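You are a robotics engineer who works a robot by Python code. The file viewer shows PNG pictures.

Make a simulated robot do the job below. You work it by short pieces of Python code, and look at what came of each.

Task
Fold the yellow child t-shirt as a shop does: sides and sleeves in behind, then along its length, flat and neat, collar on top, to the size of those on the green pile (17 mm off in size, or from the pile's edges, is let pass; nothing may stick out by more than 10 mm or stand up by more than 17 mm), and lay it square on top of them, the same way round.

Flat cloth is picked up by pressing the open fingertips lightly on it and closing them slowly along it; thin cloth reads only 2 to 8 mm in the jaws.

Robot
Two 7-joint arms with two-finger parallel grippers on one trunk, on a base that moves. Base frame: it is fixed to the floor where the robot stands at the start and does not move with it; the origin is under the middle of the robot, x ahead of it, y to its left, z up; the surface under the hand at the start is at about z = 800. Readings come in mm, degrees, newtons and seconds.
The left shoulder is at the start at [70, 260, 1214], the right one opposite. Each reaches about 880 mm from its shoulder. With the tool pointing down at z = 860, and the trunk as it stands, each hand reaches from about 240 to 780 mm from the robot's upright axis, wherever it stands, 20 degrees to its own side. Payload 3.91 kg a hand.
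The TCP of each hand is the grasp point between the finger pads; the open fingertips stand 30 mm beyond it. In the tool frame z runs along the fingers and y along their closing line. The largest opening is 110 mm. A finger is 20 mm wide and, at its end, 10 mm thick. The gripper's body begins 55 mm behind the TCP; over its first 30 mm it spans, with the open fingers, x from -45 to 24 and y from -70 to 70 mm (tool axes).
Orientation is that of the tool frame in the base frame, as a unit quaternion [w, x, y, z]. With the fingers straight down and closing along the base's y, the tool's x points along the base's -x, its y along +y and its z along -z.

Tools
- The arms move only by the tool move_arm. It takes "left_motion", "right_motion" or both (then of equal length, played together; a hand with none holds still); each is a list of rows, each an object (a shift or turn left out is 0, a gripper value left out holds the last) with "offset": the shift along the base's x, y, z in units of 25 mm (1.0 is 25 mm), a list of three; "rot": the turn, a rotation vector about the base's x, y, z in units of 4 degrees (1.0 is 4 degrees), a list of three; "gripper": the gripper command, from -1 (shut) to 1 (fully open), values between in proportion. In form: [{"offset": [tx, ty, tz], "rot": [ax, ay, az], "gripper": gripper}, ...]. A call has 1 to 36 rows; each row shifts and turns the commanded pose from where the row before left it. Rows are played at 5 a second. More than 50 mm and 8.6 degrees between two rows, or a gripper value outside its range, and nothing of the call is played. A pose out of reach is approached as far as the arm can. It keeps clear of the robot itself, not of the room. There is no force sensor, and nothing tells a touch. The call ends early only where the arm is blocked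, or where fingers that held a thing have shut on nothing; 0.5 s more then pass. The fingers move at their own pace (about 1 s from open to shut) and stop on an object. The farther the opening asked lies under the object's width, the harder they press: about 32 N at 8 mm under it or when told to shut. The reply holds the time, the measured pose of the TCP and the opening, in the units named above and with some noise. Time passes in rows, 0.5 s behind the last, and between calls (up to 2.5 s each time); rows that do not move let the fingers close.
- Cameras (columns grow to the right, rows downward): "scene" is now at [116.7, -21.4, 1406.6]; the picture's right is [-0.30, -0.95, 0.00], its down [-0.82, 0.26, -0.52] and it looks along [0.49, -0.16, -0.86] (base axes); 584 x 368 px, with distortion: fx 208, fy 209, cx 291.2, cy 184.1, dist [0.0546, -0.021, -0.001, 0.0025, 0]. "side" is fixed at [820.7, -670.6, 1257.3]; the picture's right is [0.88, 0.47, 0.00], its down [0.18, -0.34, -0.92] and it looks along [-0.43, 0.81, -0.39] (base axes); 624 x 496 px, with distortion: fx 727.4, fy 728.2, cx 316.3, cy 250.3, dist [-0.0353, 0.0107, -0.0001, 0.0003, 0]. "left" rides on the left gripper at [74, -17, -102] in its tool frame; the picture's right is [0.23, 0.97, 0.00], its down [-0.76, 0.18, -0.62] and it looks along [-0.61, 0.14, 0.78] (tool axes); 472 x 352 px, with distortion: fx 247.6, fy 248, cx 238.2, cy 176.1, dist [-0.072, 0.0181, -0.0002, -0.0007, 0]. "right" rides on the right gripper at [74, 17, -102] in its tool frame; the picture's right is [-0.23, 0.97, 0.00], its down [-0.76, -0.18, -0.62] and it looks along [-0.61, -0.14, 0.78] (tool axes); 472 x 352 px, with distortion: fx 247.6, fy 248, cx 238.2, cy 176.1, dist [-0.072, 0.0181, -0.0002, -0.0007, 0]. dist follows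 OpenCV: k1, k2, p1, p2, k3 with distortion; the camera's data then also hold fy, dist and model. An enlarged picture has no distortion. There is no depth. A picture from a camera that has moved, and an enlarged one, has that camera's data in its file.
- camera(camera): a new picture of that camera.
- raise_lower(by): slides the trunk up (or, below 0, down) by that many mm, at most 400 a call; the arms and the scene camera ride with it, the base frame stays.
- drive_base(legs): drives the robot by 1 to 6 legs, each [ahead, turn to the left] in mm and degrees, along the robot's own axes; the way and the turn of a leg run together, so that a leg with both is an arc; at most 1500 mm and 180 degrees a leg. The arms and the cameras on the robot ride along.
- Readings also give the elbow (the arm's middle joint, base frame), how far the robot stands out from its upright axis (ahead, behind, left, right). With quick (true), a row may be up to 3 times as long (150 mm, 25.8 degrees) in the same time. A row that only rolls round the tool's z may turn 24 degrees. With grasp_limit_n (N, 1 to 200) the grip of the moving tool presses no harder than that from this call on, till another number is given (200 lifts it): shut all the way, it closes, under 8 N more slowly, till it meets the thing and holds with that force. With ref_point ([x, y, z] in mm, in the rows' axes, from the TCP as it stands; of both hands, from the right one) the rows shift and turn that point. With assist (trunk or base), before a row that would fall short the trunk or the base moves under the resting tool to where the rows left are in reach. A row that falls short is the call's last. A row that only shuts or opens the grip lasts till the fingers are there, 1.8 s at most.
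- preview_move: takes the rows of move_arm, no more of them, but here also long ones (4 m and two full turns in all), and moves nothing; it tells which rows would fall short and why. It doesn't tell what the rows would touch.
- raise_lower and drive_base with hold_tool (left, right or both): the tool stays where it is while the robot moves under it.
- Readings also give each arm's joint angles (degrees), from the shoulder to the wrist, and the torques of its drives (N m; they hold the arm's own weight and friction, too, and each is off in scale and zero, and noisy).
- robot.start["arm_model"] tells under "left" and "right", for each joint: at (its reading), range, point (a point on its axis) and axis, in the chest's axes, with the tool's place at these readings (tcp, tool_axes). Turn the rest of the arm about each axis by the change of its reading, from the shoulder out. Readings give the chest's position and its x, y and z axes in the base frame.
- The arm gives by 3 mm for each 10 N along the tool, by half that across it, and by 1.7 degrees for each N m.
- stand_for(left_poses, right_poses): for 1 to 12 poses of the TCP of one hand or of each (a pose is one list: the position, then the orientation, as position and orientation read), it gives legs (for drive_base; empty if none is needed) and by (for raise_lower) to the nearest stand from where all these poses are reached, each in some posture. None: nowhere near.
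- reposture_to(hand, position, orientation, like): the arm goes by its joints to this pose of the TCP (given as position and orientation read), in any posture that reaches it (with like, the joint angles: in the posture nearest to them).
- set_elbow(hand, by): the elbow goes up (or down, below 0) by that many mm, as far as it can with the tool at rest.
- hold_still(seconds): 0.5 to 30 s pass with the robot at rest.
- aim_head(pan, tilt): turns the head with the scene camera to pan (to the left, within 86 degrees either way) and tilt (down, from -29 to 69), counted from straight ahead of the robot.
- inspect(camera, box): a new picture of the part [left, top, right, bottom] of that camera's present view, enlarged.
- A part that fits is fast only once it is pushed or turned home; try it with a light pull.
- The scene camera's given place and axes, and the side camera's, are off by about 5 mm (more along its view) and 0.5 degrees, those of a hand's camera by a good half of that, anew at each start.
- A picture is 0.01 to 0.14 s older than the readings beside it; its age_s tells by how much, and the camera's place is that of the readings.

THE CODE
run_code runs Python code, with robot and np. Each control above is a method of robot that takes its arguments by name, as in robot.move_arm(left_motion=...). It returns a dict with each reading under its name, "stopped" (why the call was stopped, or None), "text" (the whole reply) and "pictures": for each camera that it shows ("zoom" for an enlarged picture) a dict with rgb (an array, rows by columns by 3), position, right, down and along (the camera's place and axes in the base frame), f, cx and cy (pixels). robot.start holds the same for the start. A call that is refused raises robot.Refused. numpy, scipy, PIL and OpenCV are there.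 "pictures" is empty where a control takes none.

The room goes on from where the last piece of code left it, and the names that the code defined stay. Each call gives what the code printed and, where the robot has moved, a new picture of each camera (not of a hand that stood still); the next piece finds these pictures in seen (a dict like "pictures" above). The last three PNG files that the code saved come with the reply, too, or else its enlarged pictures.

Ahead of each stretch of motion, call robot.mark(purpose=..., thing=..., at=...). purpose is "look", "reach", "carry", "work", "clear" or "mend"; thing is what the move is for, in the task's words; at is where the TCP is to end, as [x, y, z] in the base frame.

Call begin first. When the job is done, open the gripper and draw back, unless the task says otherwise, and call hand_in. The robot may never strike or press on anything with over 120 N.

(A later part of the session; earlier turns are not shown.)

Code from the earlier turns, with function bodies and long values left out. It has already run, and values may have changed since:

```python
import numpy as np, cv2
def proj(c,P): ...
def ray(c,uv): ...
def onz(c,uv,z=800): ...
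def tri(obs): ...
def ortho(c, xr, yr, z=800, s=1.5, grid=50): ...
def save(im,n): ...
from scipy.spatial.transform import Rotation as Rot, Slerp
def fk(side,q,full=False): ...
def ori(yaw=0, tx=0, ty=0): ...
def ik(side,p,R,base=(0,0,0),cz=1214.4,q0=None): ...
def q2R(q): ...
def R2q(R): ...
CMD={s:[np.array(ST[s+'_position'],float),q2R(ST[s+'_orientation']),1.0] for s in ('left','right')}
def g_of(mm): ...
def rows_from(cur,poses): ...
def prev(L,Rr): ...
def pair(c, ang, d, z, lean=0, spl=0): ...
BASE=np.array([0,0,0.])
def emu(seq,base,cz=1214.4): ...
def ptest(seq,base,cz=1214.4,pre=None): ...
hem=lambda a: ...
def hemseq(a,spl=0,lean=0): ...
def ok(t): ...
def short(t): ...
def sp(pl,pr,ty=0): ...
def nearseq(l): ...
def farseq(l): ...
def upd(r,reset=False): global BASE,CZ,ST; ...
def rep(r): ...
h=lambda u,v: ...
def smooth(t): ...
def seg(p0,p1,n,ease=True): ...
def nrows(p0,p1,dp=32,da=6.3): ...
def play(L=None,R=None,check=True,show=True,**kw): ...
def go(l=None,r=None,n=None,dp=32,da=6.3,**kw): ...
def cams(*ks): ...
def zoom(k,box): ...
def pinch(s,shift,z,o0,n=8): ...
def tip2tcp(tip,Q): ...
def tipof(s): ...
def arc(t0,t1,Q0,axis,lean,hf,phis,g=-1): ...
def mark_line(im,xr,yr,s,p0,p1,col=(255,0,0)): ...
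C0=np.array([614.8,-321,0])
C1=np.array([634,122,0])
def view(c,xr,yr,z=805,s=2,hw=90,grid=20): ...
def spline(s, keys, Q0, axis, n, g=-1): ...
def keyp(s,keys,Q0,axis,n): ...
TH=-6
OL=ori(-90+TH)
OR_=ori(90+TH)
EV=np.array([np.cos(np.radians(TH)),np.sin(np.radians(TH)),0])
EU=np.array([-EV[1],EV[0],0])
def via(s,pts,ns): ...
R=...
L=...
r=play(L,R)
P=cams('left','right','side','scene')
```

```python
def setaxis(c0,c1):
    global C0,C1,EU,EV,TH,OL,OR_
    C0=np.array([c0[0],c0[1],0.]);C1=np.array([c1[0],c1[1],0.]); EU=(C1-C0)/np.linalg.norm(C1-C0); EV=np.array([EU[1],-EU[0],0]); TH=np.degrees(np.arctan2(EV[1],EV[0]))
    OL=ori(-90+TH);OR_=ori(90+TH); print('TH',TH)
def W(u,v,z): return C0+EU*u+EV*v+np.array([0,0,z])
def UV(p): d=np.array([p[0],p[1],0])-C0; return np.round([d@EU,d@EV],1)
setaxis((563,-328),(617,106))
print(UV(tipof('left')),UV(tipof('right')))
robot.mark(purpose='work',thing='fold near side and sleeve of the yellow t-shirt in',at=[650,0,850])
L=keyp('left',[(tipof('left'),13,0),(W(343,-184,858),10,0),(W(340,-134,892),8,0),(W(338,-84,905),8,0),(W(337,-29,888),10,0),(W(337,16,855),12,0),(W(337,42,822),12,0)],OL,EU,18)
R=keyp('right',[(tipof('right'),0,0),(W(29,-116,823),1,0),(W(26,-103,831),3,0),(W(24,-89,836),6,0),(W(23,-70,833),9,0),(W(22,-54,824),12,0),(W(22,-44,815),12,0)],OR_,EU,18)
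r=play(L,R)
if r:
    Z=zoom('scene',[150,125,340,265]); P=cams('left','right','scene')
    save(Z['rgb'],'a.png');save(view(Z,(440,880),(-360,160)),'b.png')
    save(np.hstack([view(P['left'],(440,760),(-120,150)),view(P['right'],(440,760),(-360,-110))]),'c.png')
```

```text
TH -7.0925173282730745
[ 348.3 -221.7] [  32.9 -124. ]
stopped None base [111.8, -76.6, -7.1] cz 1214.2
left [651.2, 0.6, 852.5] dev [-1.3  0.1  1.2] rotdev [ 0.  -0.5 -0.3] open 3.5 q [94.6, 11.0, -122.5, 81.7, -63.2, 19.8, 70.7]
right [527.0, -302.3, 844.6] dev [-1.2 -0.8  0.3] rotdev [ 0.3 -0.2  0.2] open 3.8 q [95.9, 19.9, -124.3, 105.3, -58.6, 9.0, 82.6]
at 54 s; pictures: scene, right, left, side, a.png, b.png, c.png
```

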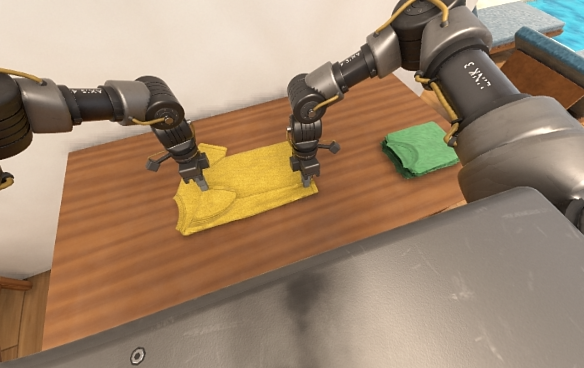

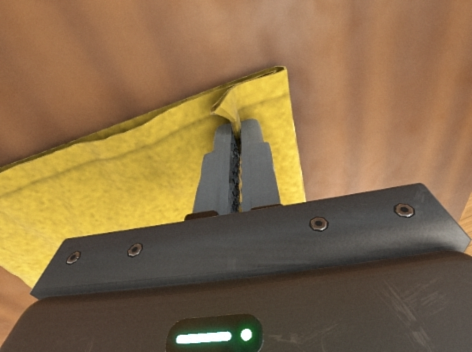

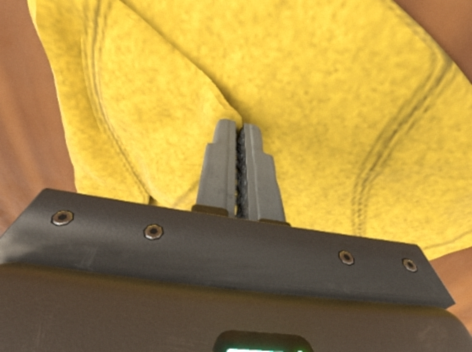

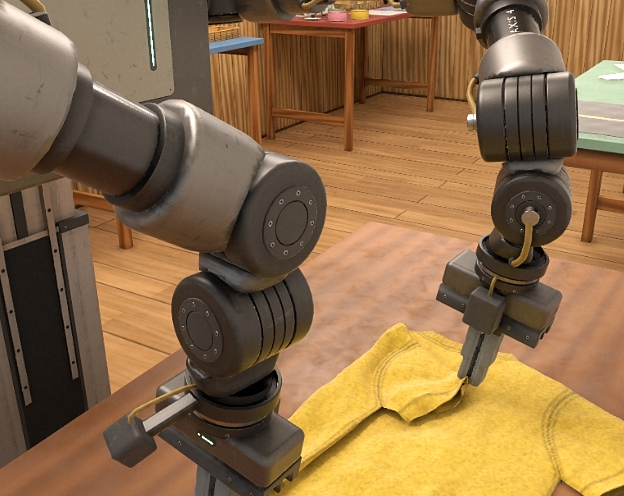

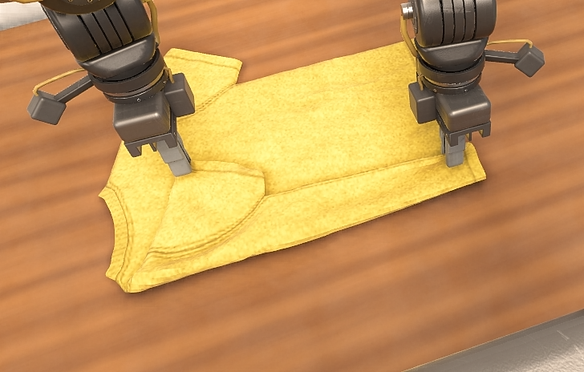

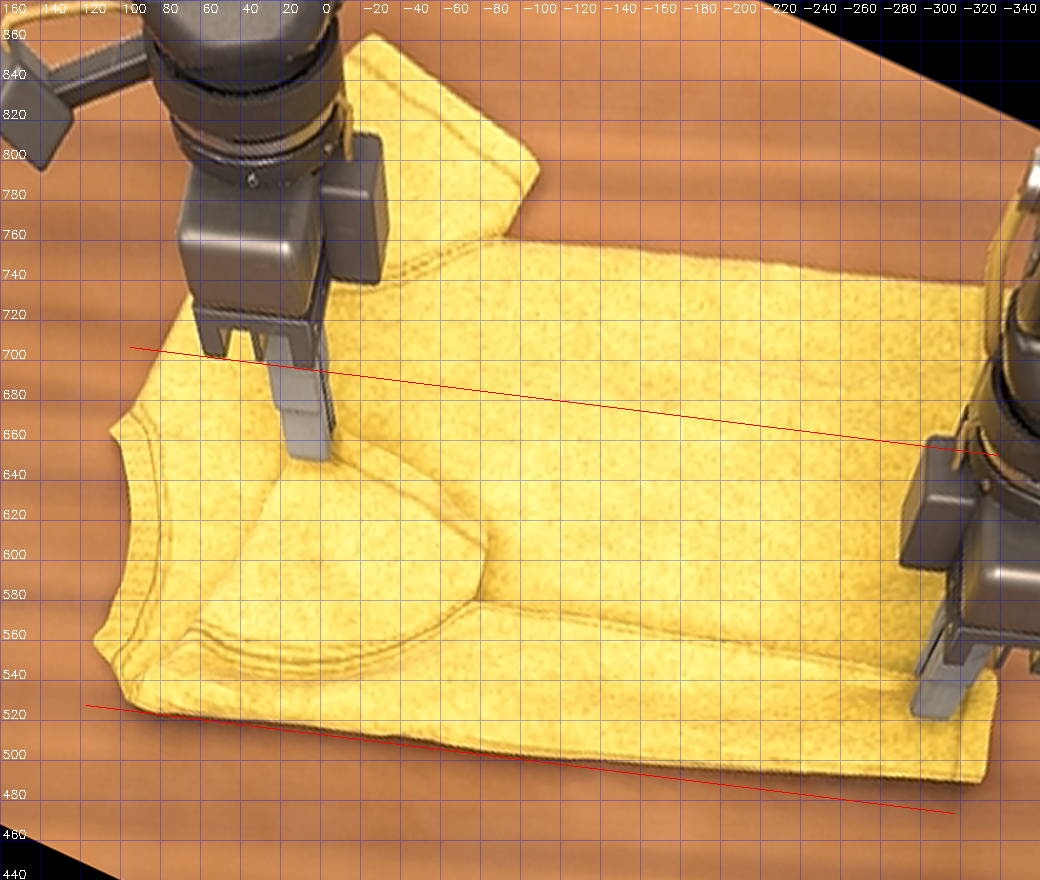

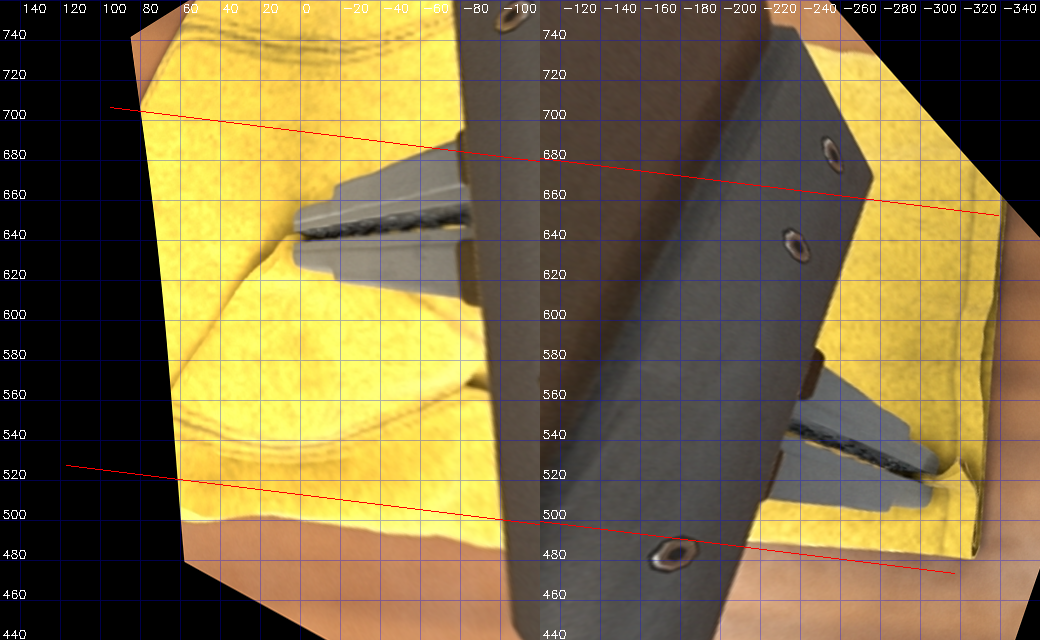

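```python
ZR=zoom('right',[0,40,320,230]); Zs=zoom('scene',[255,135,335,210])
save(cv2.resize(ZR['rgb'],None,fx=2,fy=2),'a.png');save(Zs['rgb'],'b.png'); save(view(ZR,(460,760),(-360,-200),s=3.2,grid=10),'c.png')
```

```text
at 54 s; pictures: a.png, b.png, c.png
```

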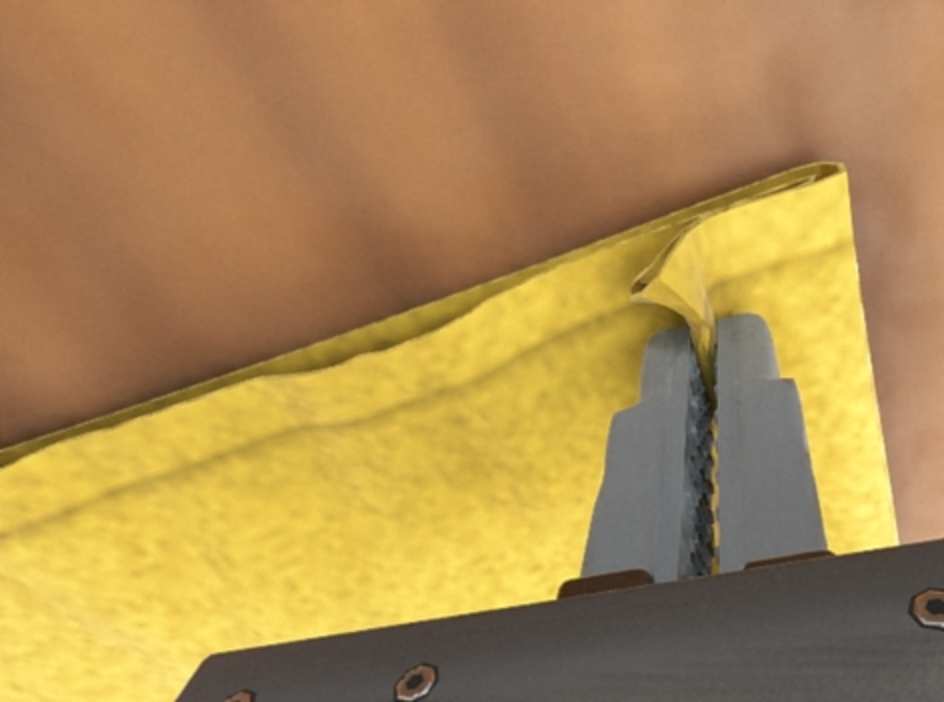

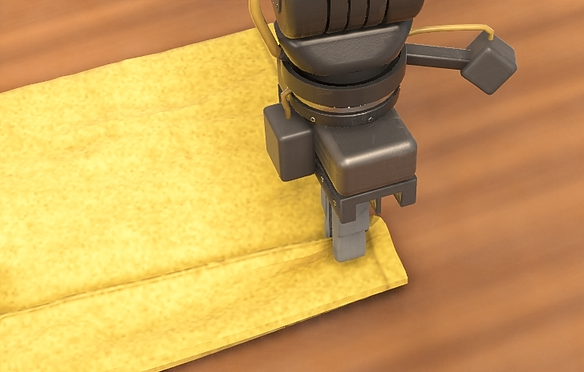

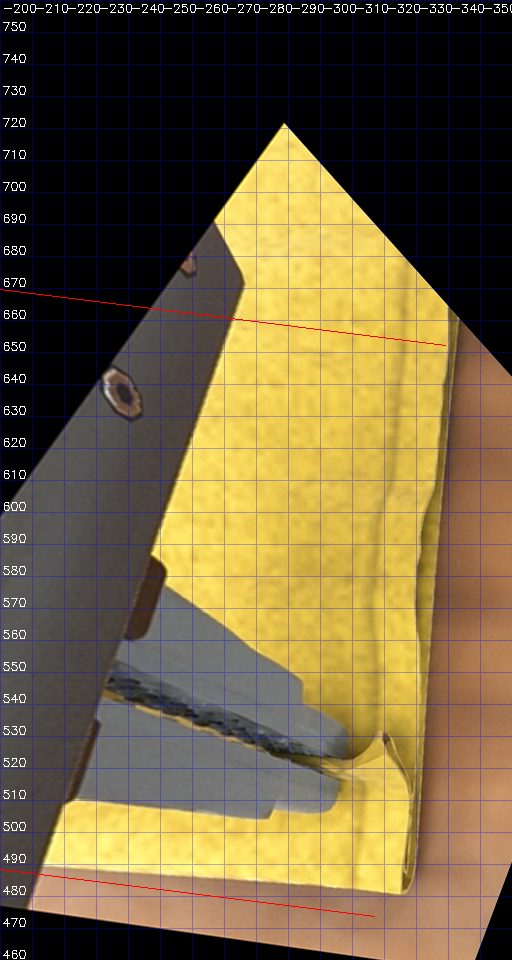

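```python
robot.mark(purpose='clear',thing='near flap of the yellow t-shirt: let go',at=[700,-10,900])
L=keyp('left',[(tipof('left'),12,0),(W(337,45,817),10,3),(W(337,50,819),6,30),(W(337,58,842),2,32),(W(333,100,870),0,32)],OL,EU,11)
R=keyp('right',[(tipof('right'),12,0),(W(22,-44,814),10,3),(W(22,-40,817),6,30),(W(22,-32,842),2,32),(W(22,20,870),0,32)],OR_,EU,11)
r=play(L,R)
if r:
    Z=zoom('scene',[150,125,340,265]); D=zoom('side',[330,300,530,460])
    save(D['rgb'],'a.png');save(view(Z,(440,880),(-360,160)),'b.png')
```

```text
stopped None base [111.8, -76.6, -7.1] cz 1214.8
left [702.5, -10.2, 900.8] dev [-0.9 -0.3  0.8] rotdev [-0.2  0.1  0.1] open 30.4 q [100.2, 11.3, -121.6, 82.2, -61.7, 13.8, 71.7]
right [584.0, -309.4, 900.1] dev [-1.6 -0.8  0.1] rotdev [ 0.1 -0.1  0.2] open 30.4 q [102.7, 20.8, -121.9, 105.9, -60.6, 4.2, 82.7]
at 57 s; pictures: scene, right, left, side, a.png, b.png
```

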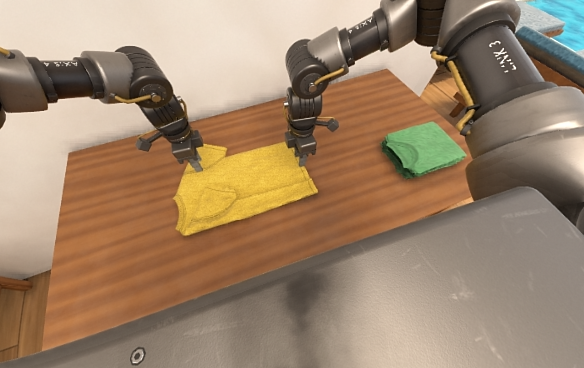

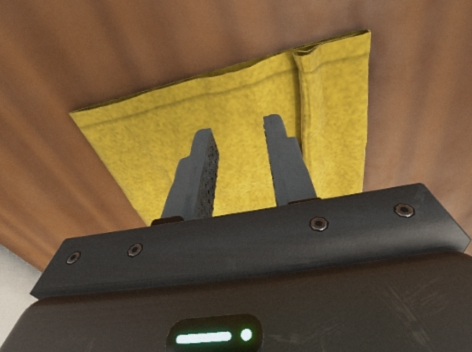

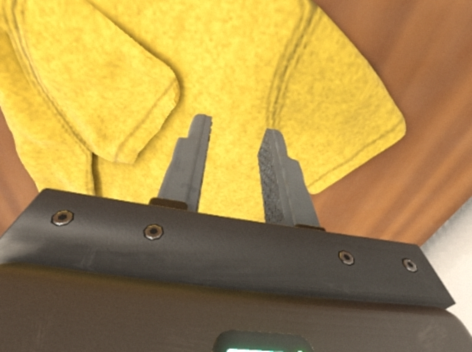

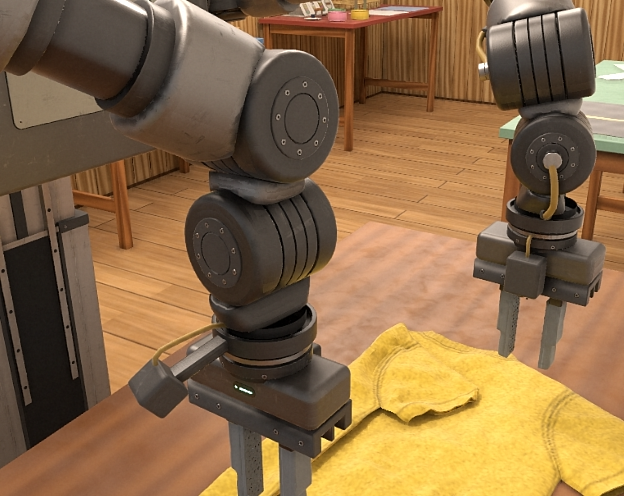

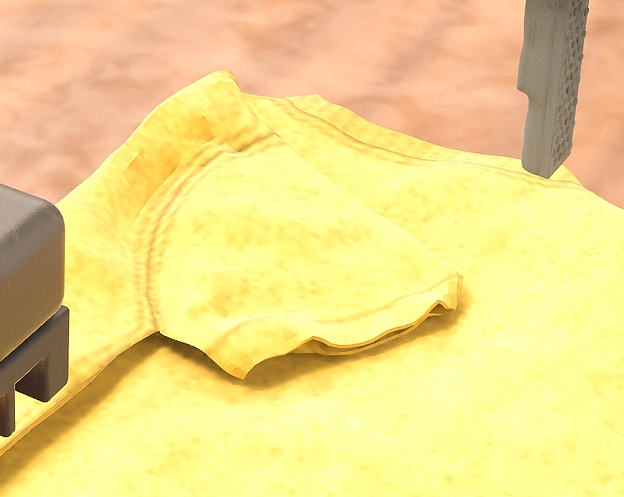

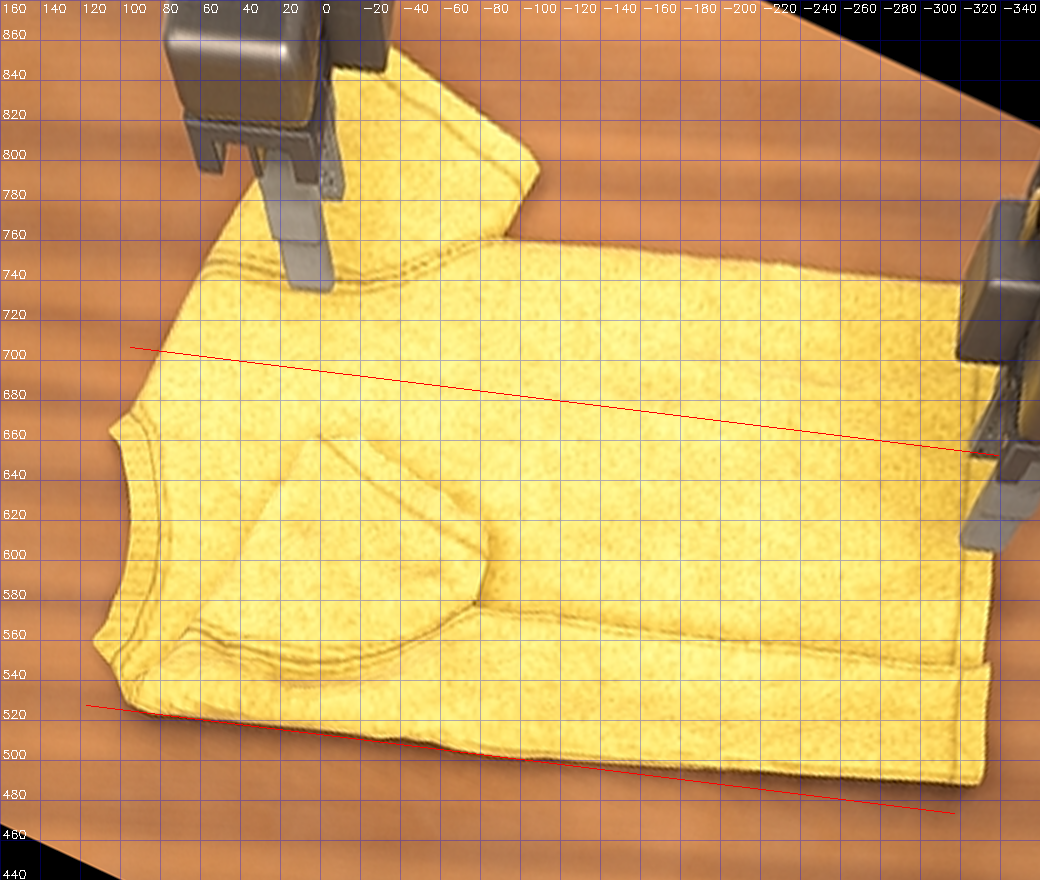

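```python
ZR=zoom('right',[240,10,390,120]); P=cams('left','right')
save(ZR['rgb'],'a.png')
save(np.hstack([view(P['left'],(460,880),(-130,120),s=2),view(P['right'],(460,880),(-370,-160),s=2)]),'c.png')
```

```text
at 57 s; pictures: a.png, c.png
```

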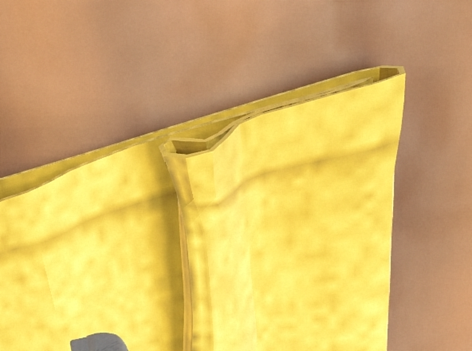

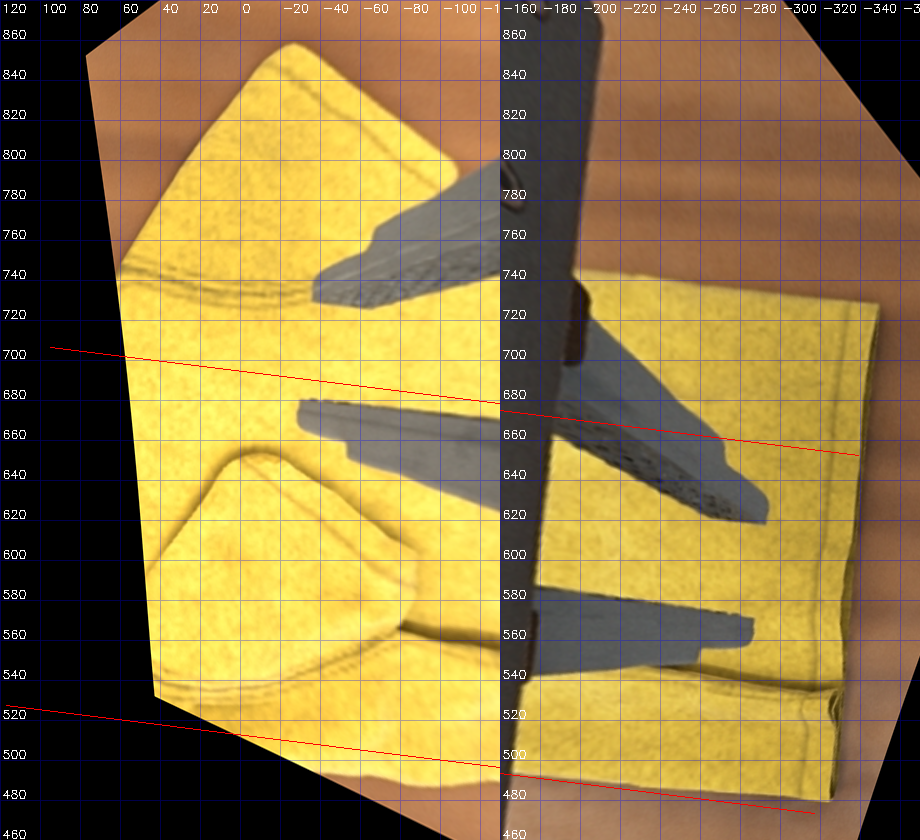

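```python
setaxis((569,-333),(604,100))
print(UV((858,-26)),UV((728,-349)),UV((755,-95)),UV((480.5,-325)),UV((498,-60)),UV((514,80)),UV((607,104)))
def pz(u,v,z,lean,Q0): 
    Q=Rot.from_rotvec(EU*np.radians(lean))*Q0; return (tip2tcp(W(u,v,z),Q),Q,None)
def farseq(l): return [(pz(328,252,860,0,OL),pz(20,150,860,0,OR_)),(pz(328,252,801,0,OL),pz(20,150,801,0,OR_)),(pz(328,89,910,-l/2,OL),pz(20,89,836,-l/2,OR_)),(pz(328,-50,825,-l,OL),pz(20,45,818,-l,OR_)),(pz(328,-85,860,-l/2,OL),pz(20,10,860,-l/2,OR_))]
hd=np.radians(BASE[2])
for d in (20,35,50,65,80):
    b=(BASE[0]+d*np.cos(hd),BASE[1]+d*np.sin(hd),BASE[2])
    print(d,[short(ptest(farseq(l),b)) for l in (20,30,40,50)])
```

```text
TH -4.621251402014138
[329.3 263.3] [ -3.1 159.8] [252.2 166.2] [  0.8 -88.9] [266.4 -92.8] [407.2 -88.1] [438.6   2.7]
20 ['l2:4', 'l2:4', 'l2:4', 'l2:4']
35 [0, 0, 'l5:29', 'l5:64/r5:5']
50 [0, 0, 'l5:40', 'l5:73/r5:10']
65 [0, 'l5:9', 'l5:50', 'l5:82/r5:14']
80 ['l6:13', 'l5:21', 'l5:59', 'l5:92/r5:19']
at 57 s; pictures: scene, side
```

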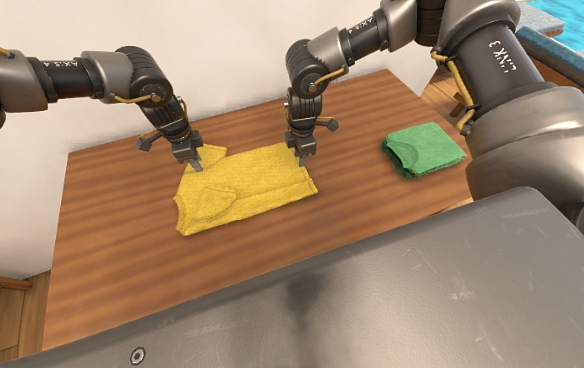

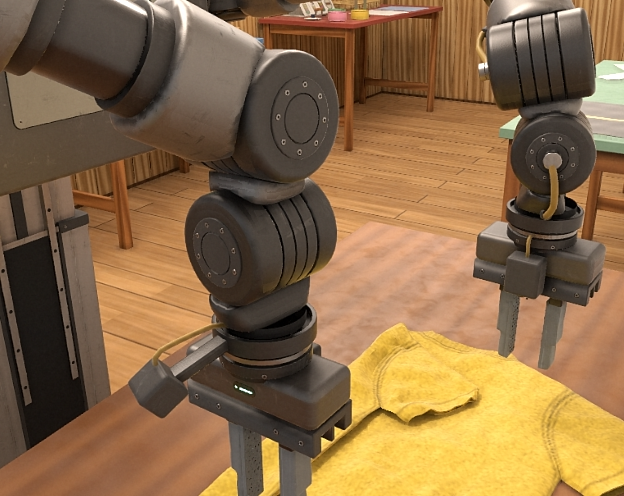

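```python
def drive(legs,**kw):
    b0=BASE.copy(); r=robot.drive_base(legs=legs,**kw); upd(r,True); rep(r); return r
robot.mark(purpose='reach',thing='yellow t-shirt, far sleeve and far hem corner',at=[848,-27,865])
drive([[42,0]])
r=go((W(328,252,862),OL,g_of(25)),(W(18,150,862),OR_,g_of(27)))
ZR=zoom('right',[150,50,330,200]); ZL=zoom('left',[150,50,330,200])
save(np.hstack([ortho(ZL,(790,890),(-80,30),z=805,s=5,grid=10),ortho(ZR,(670,770),(-370,-280),z=803,s=5,grid=10)]),'a.png')
```

```text
stopped None base [154.1, -77.7, -7.3] cz 1214.8
left [744.0, -15.4, 901.0] dev [0. 0. 0.] rotdev [0. 0. 0.] open 30.4 q [100.2, 11.4, -121.6, 82.2, -61.7, 13.8, 71.7]
right [625.7, -314.4, 899.8] dev [0. 0. 0.] rotdev [0. 0. 0.] open 30.4 q [102.6, 20.6, -121.9, 105.5, -60.7, 4.5, 82.6]
stopped None base [153.7, -77.7, -7.3] cz 1215.3
left [846.2, -25.7, 862.1] dev [-0.4  0.7  0.1] rotdev [-0.2  0.2  0.2] open 24.5 q [89.0, -6.1, -136.1, 31.8, -60.5, 37.2, 51.1]
right [719.3, -326.5, 862.0] dev [-0.7  0.6  0. ] rotdev [-0.2 -0.1  0. ] open 27.3 q [96.5, 13.3, -125.3, 77.5, -58.3, 13.0, 63.4]
at 60 s; pictures: scene, right, left, side, a.png
```

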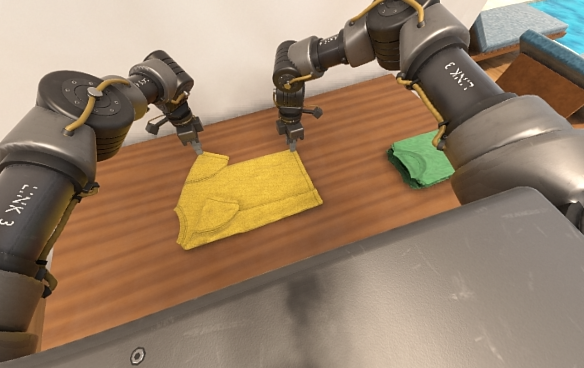

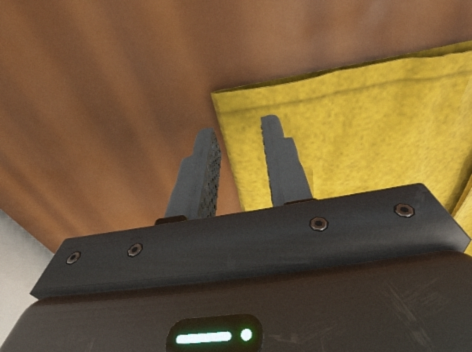

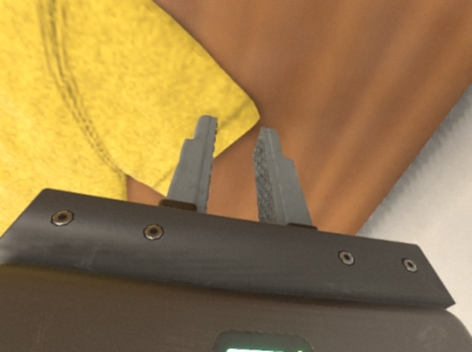

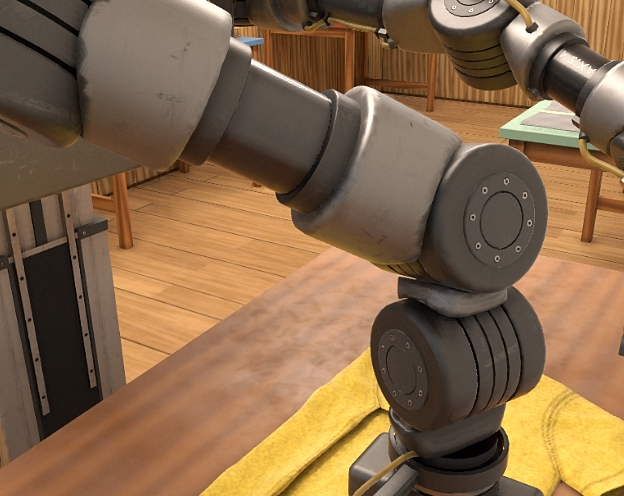

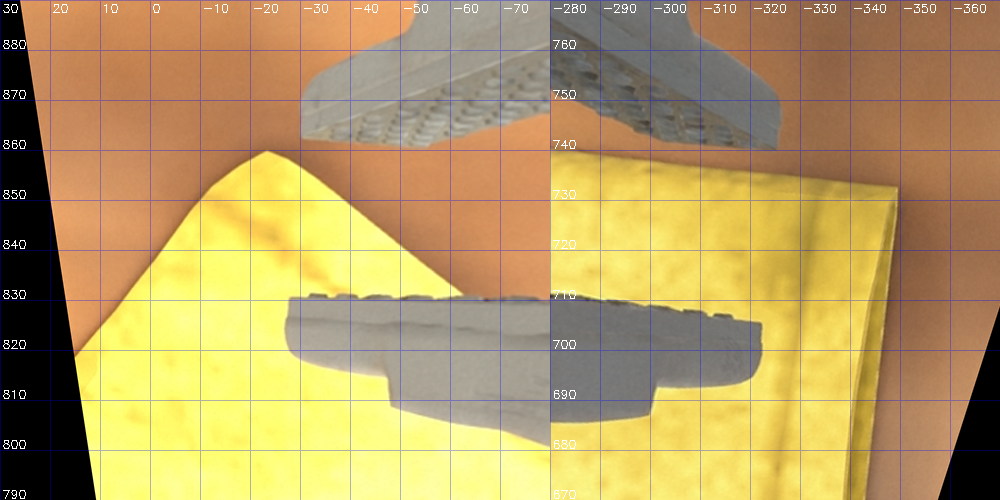

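```python
robot.mark(purpose='reach',thing='yellow t-shirt, pinch far sleeve and far hem corner',at=[841,-26,831])
L=seg(CMD['left'],(np.array([851.5,-27,831.0]),OL,g_of(25)),5); R=seg(CMD['right'],(np.array([723.7,-329.5,831.0]),OR_,g_of(27)),5)
play(L,R)
r=play(pinch('left',-EV*9,831.0,25,6),pinch('right',-EV*10,831.0,27,6))
ZR=zoom('right',[170,70,330,200]); ZL=zoom('left',[160,70,320,200])
save(np.hstack([ZL['rgb'],ZR['rgb']]),'b.png')
```

```text
stopped None base [153.8, -77.7, -7.3] cz 1213.2
left [850.9, -27.0, 832.7] dev [-0.6  0.   1.7] rotdev [-0.1  0.1  0.2] open 24.5 q [84.4, -9.6, -145.2, 23.7, -54.6, 44.7, 53.7]
right [722.7, -329.0, 832.8] dev [-1.   0.5  1.8] rotdev [-0.2 -0.1  0. ] open 27.3 q [92.5, 12.9, -124.2, 73.3, -58.2, 11.4, 60.5]
stopped None base [153.8, -77.7, -7.3] cz 1213.1
left [842.7, -26.5, 832.7] dev [ 0.2 -0.2  1.7] rotdev [-0.2  0.   0.2] open 1.8 q [85.8, -6.8, -136.6, 29.4, -58.8, 36.3, 51.2]
right [713.9, -329.1, 832.7] dev [ 0.2 -0.4  1.7] rotdev [ 0.1  0.1 -0.1] open 3.5 q [92.6, 14.1, -123.6, 76.0, -58.3, 10.2, 61.6]
at 63 s; pictures: scene, right, left, side, b.png
```

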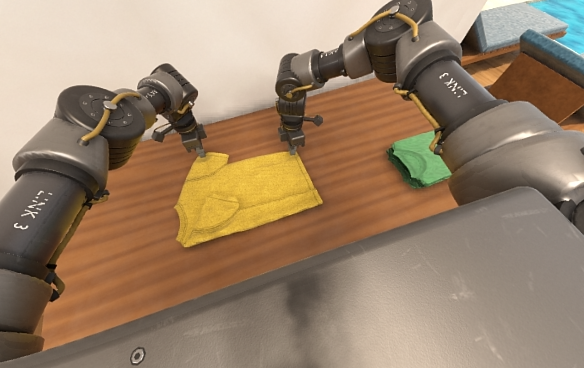

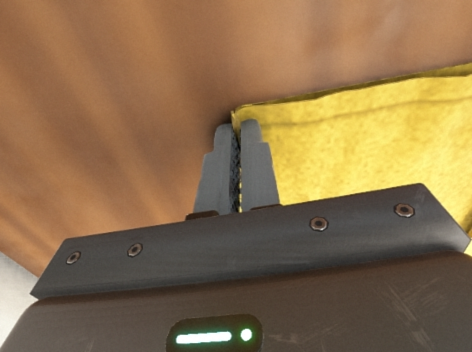

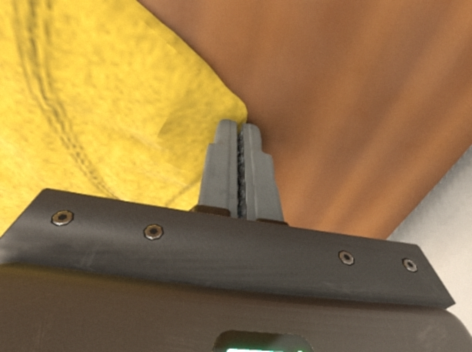

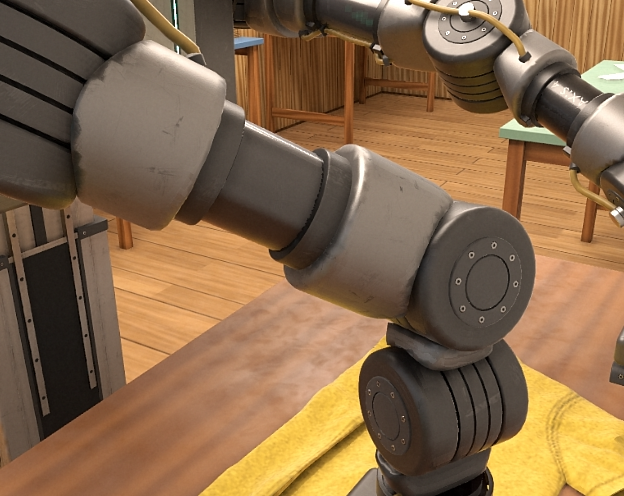

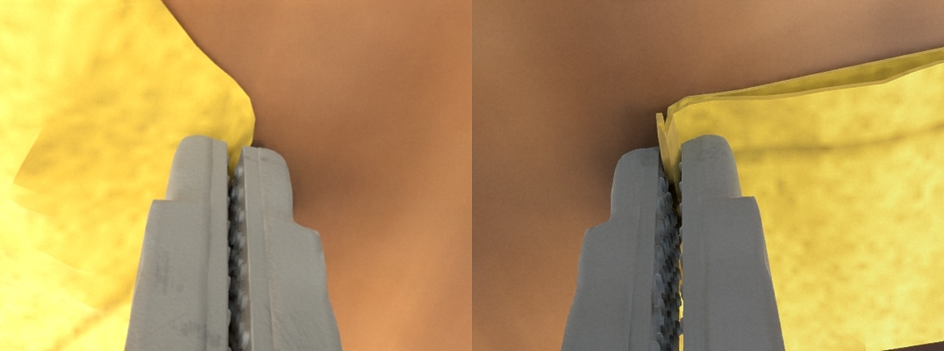

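```python
print(UV(tipof('left')),UV(tipof('right')))
robot.mark(purpose='work',thing='fold far side and sleeve of the yellow t-shirt in',at=[545,-2,852])
FL=keyp('left',[(tipof('left'),0,0),(W(328,203,843),-2,0),(W(328,148,886),-6,0),(W(328,89,906),-12,0),(W(328,39,892),-18,0),(W(328,-6,860),-24,0),(W(328,-35,828),-28,0)],OL,EU,22)
FR=keyp('right',[(tipof('right'),0,0),(W(17,126,818),-2,0),(W(18,106,831),-6,0),(W(18,89,836),-12,0),(W(18,73,833),-18,0),(W(18,60,825),-24,0),(W(18,52,817),-28,0)],OR_,EU,22)
print(robot.preview_move(left_motion=rows_from(CMD['left'],FL),right_motion=rows_from(CMD['right'],FR))['text'])
r=play(FL[:10],FR[:10])
if r:
    Z=zoom('scene',[160,130,350,270]); save(Z['rgb'],'a.png')
```

```text
[327.8 247.9] [ 16.  143.9]
every row is in reach
stopped None base [153.8, -77.7, -7.3] cz 1213.0
left [694.4, -13.1, 933.4] dev [0.2 1.  0.1] rotdev [-0.3  0.   0.2] open 1.8 q [99.9, 18.1, -109.2, 104.7, -71.5, -5.3, 88.6]
right [658.1, -321.7, 865.1] dev [-0.2  0.4  0.1] rotdev [ 0.   0.3 -0.2] open 3.5 q [96.8, 22.0, -120.2, 103.1, -59.4, -9.7, 76.9]
at 65 s; pictures: scene, right, left, side, a.png
```

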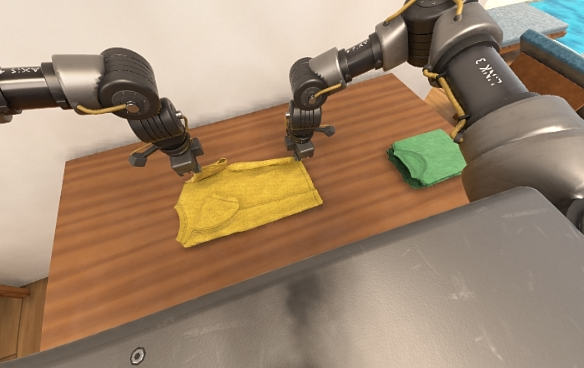

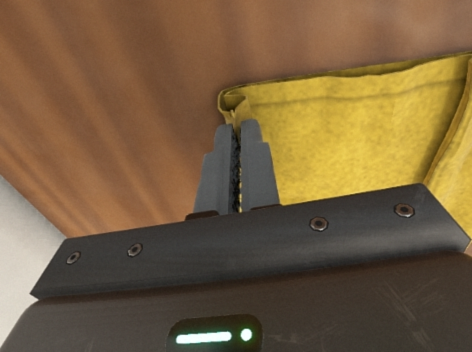

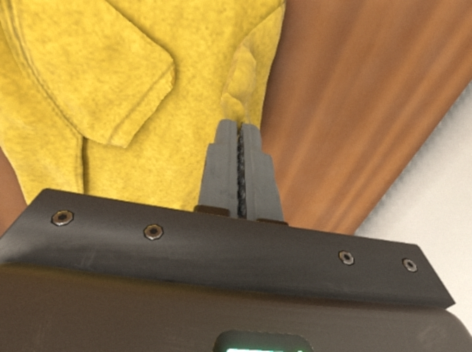

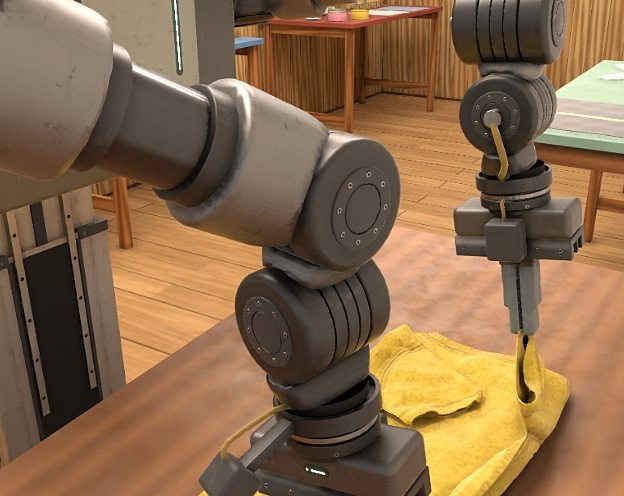

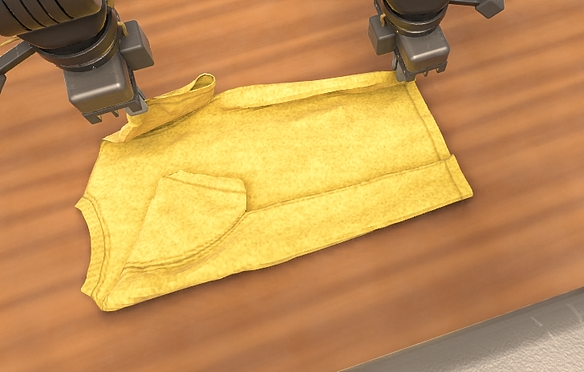

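```python
r=play(FL[10:],FR[10:])
if r:
    Z=zoom('scene',[160,130,350,270]); P=cams('left','right','scene')
    save(Z['rgb'],'a.png');save(view(Z,(440,780),(-370,150),z=808),'b.png')
    save(np.hstack([view(P['left'],(440,760),(-120,150),z=808),view(P['right'],(440,760),(-370,-120),z=808)]),'c.png')
```

```text
stopped None base [153.8, -77.7, -7.3] cz 1213.9
left [546.1, -2.2, 854.3] dev [-0.4 -0.1 -0.2] rotdev [ 0.1 -0.1 -0.1] open 1.8 q [97.3, -10.9, -137.5, 136.2, -75.0, -43.8, 152.2]
right [608.0, -319.2, 843.4] dev [-0.2 -1.1 -0.1] rotdev [ 0.1  0.1 -0.1] open 3.5 q [92.7, 21.9, -125.9, 121.6, -59.3, -43.1, 92.7]
at 69 s; pictures: scene, right, left, side, a.png, b.png, c.png
```

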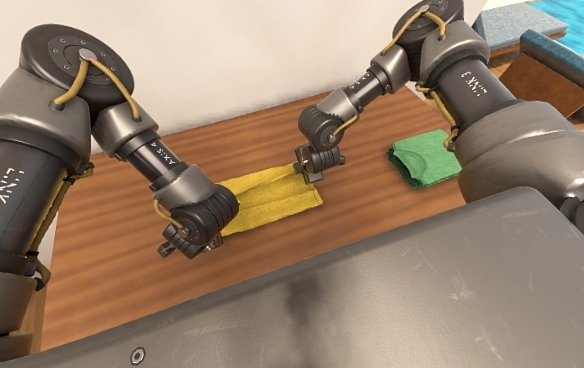

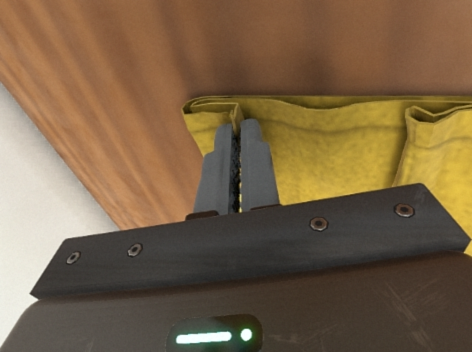

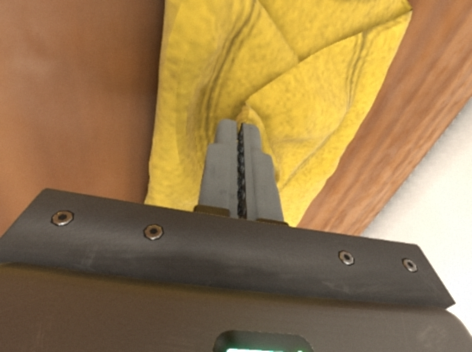

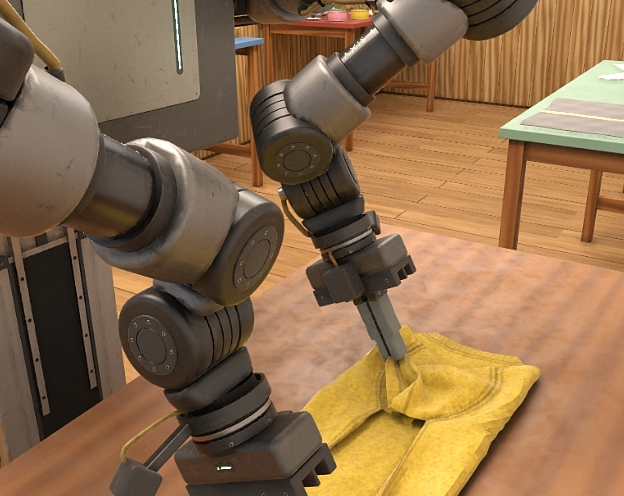

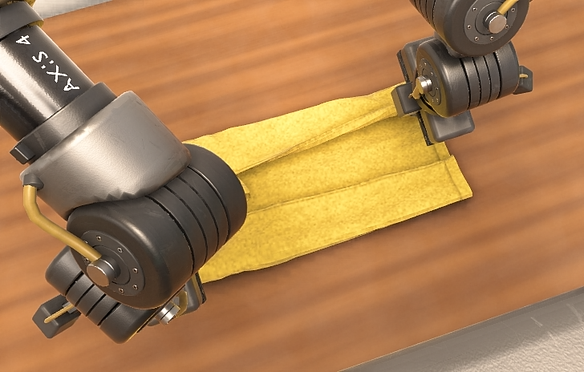

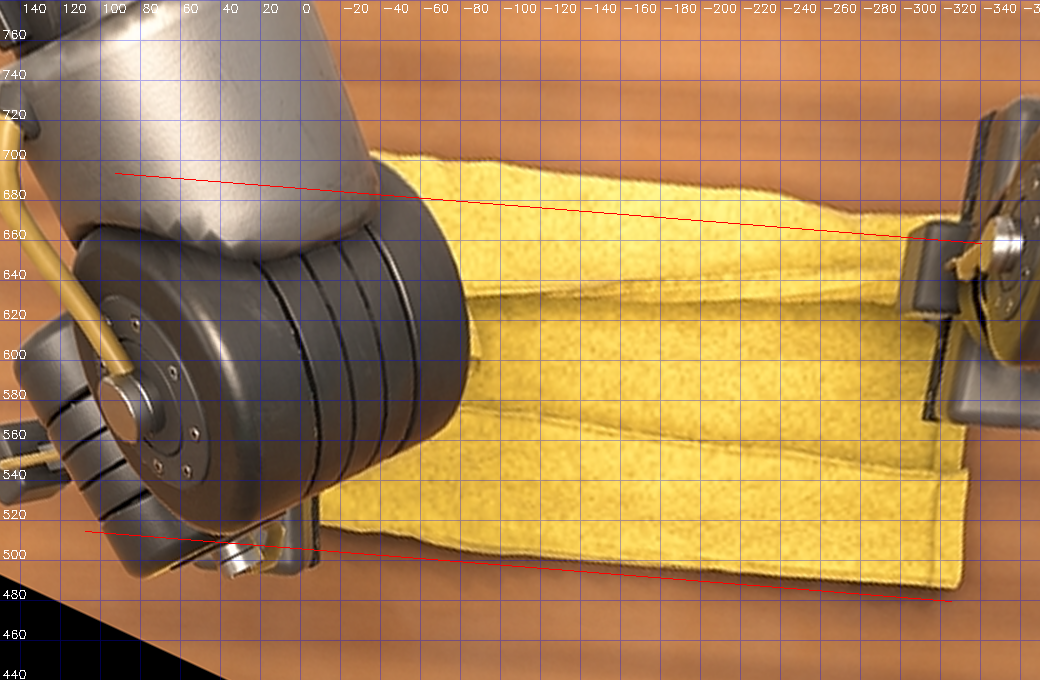

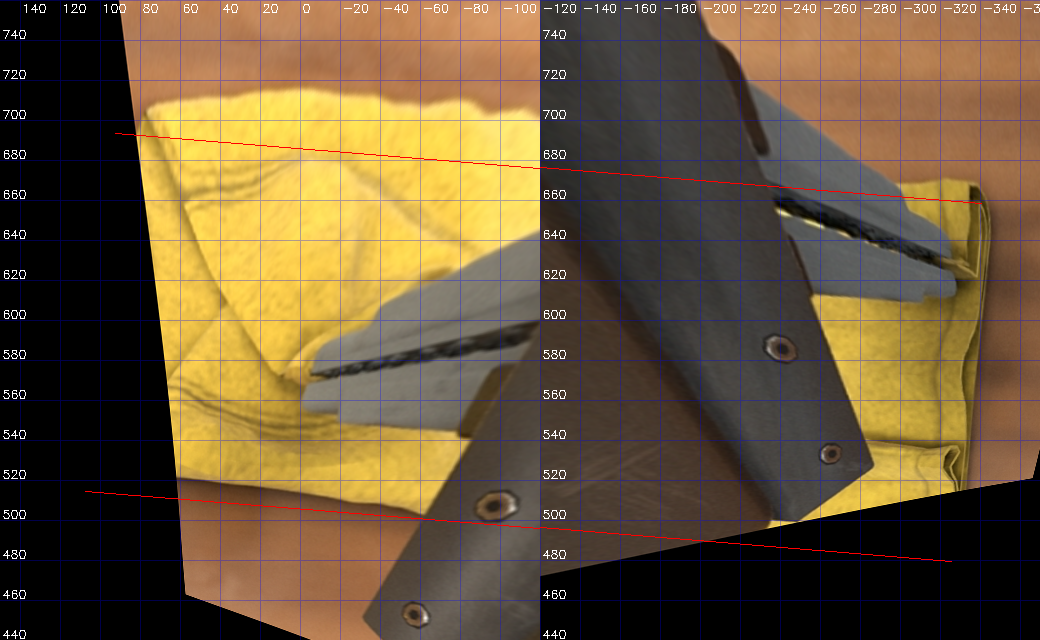

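```python
L=keyp('left',[(tipof('left'),-28,0),(W(328,-55,827),-27,0)],OL,EU,4)
R=keyp('right',[(tipof('right'),-28,0),(W(18,42,816),-28,0)],OR_,EU,4)
r=play(L,R)
if r:
    Z=zoom('scene',[160,130,350,270]); P=cams('left','right','side'); D=zoom('side',[330,300,560,490])
    save(D['rgb'],'a.png');save(np.hstack([view(Z,(460,760),(-370,-40),z=808),view(P['side'],(460,760),(-200,150),z=808)]),'b.png')
    save(np.hstack([view(P['left'],(440,760),(-120,150),z=808),view(P['right'],(440,760),(-370,-120),z=808)]),'c.png')
```

```text
stopped None base [153.8, -77.7, -7.3] cz 1213.8
left [526.7, -0.7, 854.2] dev [-0.3 -0.2  0.5] rotdev [-0.1  0.2  0.1] open 1.8 q [96.8, -14.4, -138.3, 139.0, -76.6, -43.8, 159.0]
right [597.9, -318.0, 842.9] dev [-0.4 -0.7  0.4] rotdev [ 0.1  0.2 -0. ] open 3.5 q [92.5, 21.3, -126.3, 123.4, -60.7, -44.3, 95.4]
at 70 s; pictures: scene, right, left, side, a.png, b.png, c.png
```

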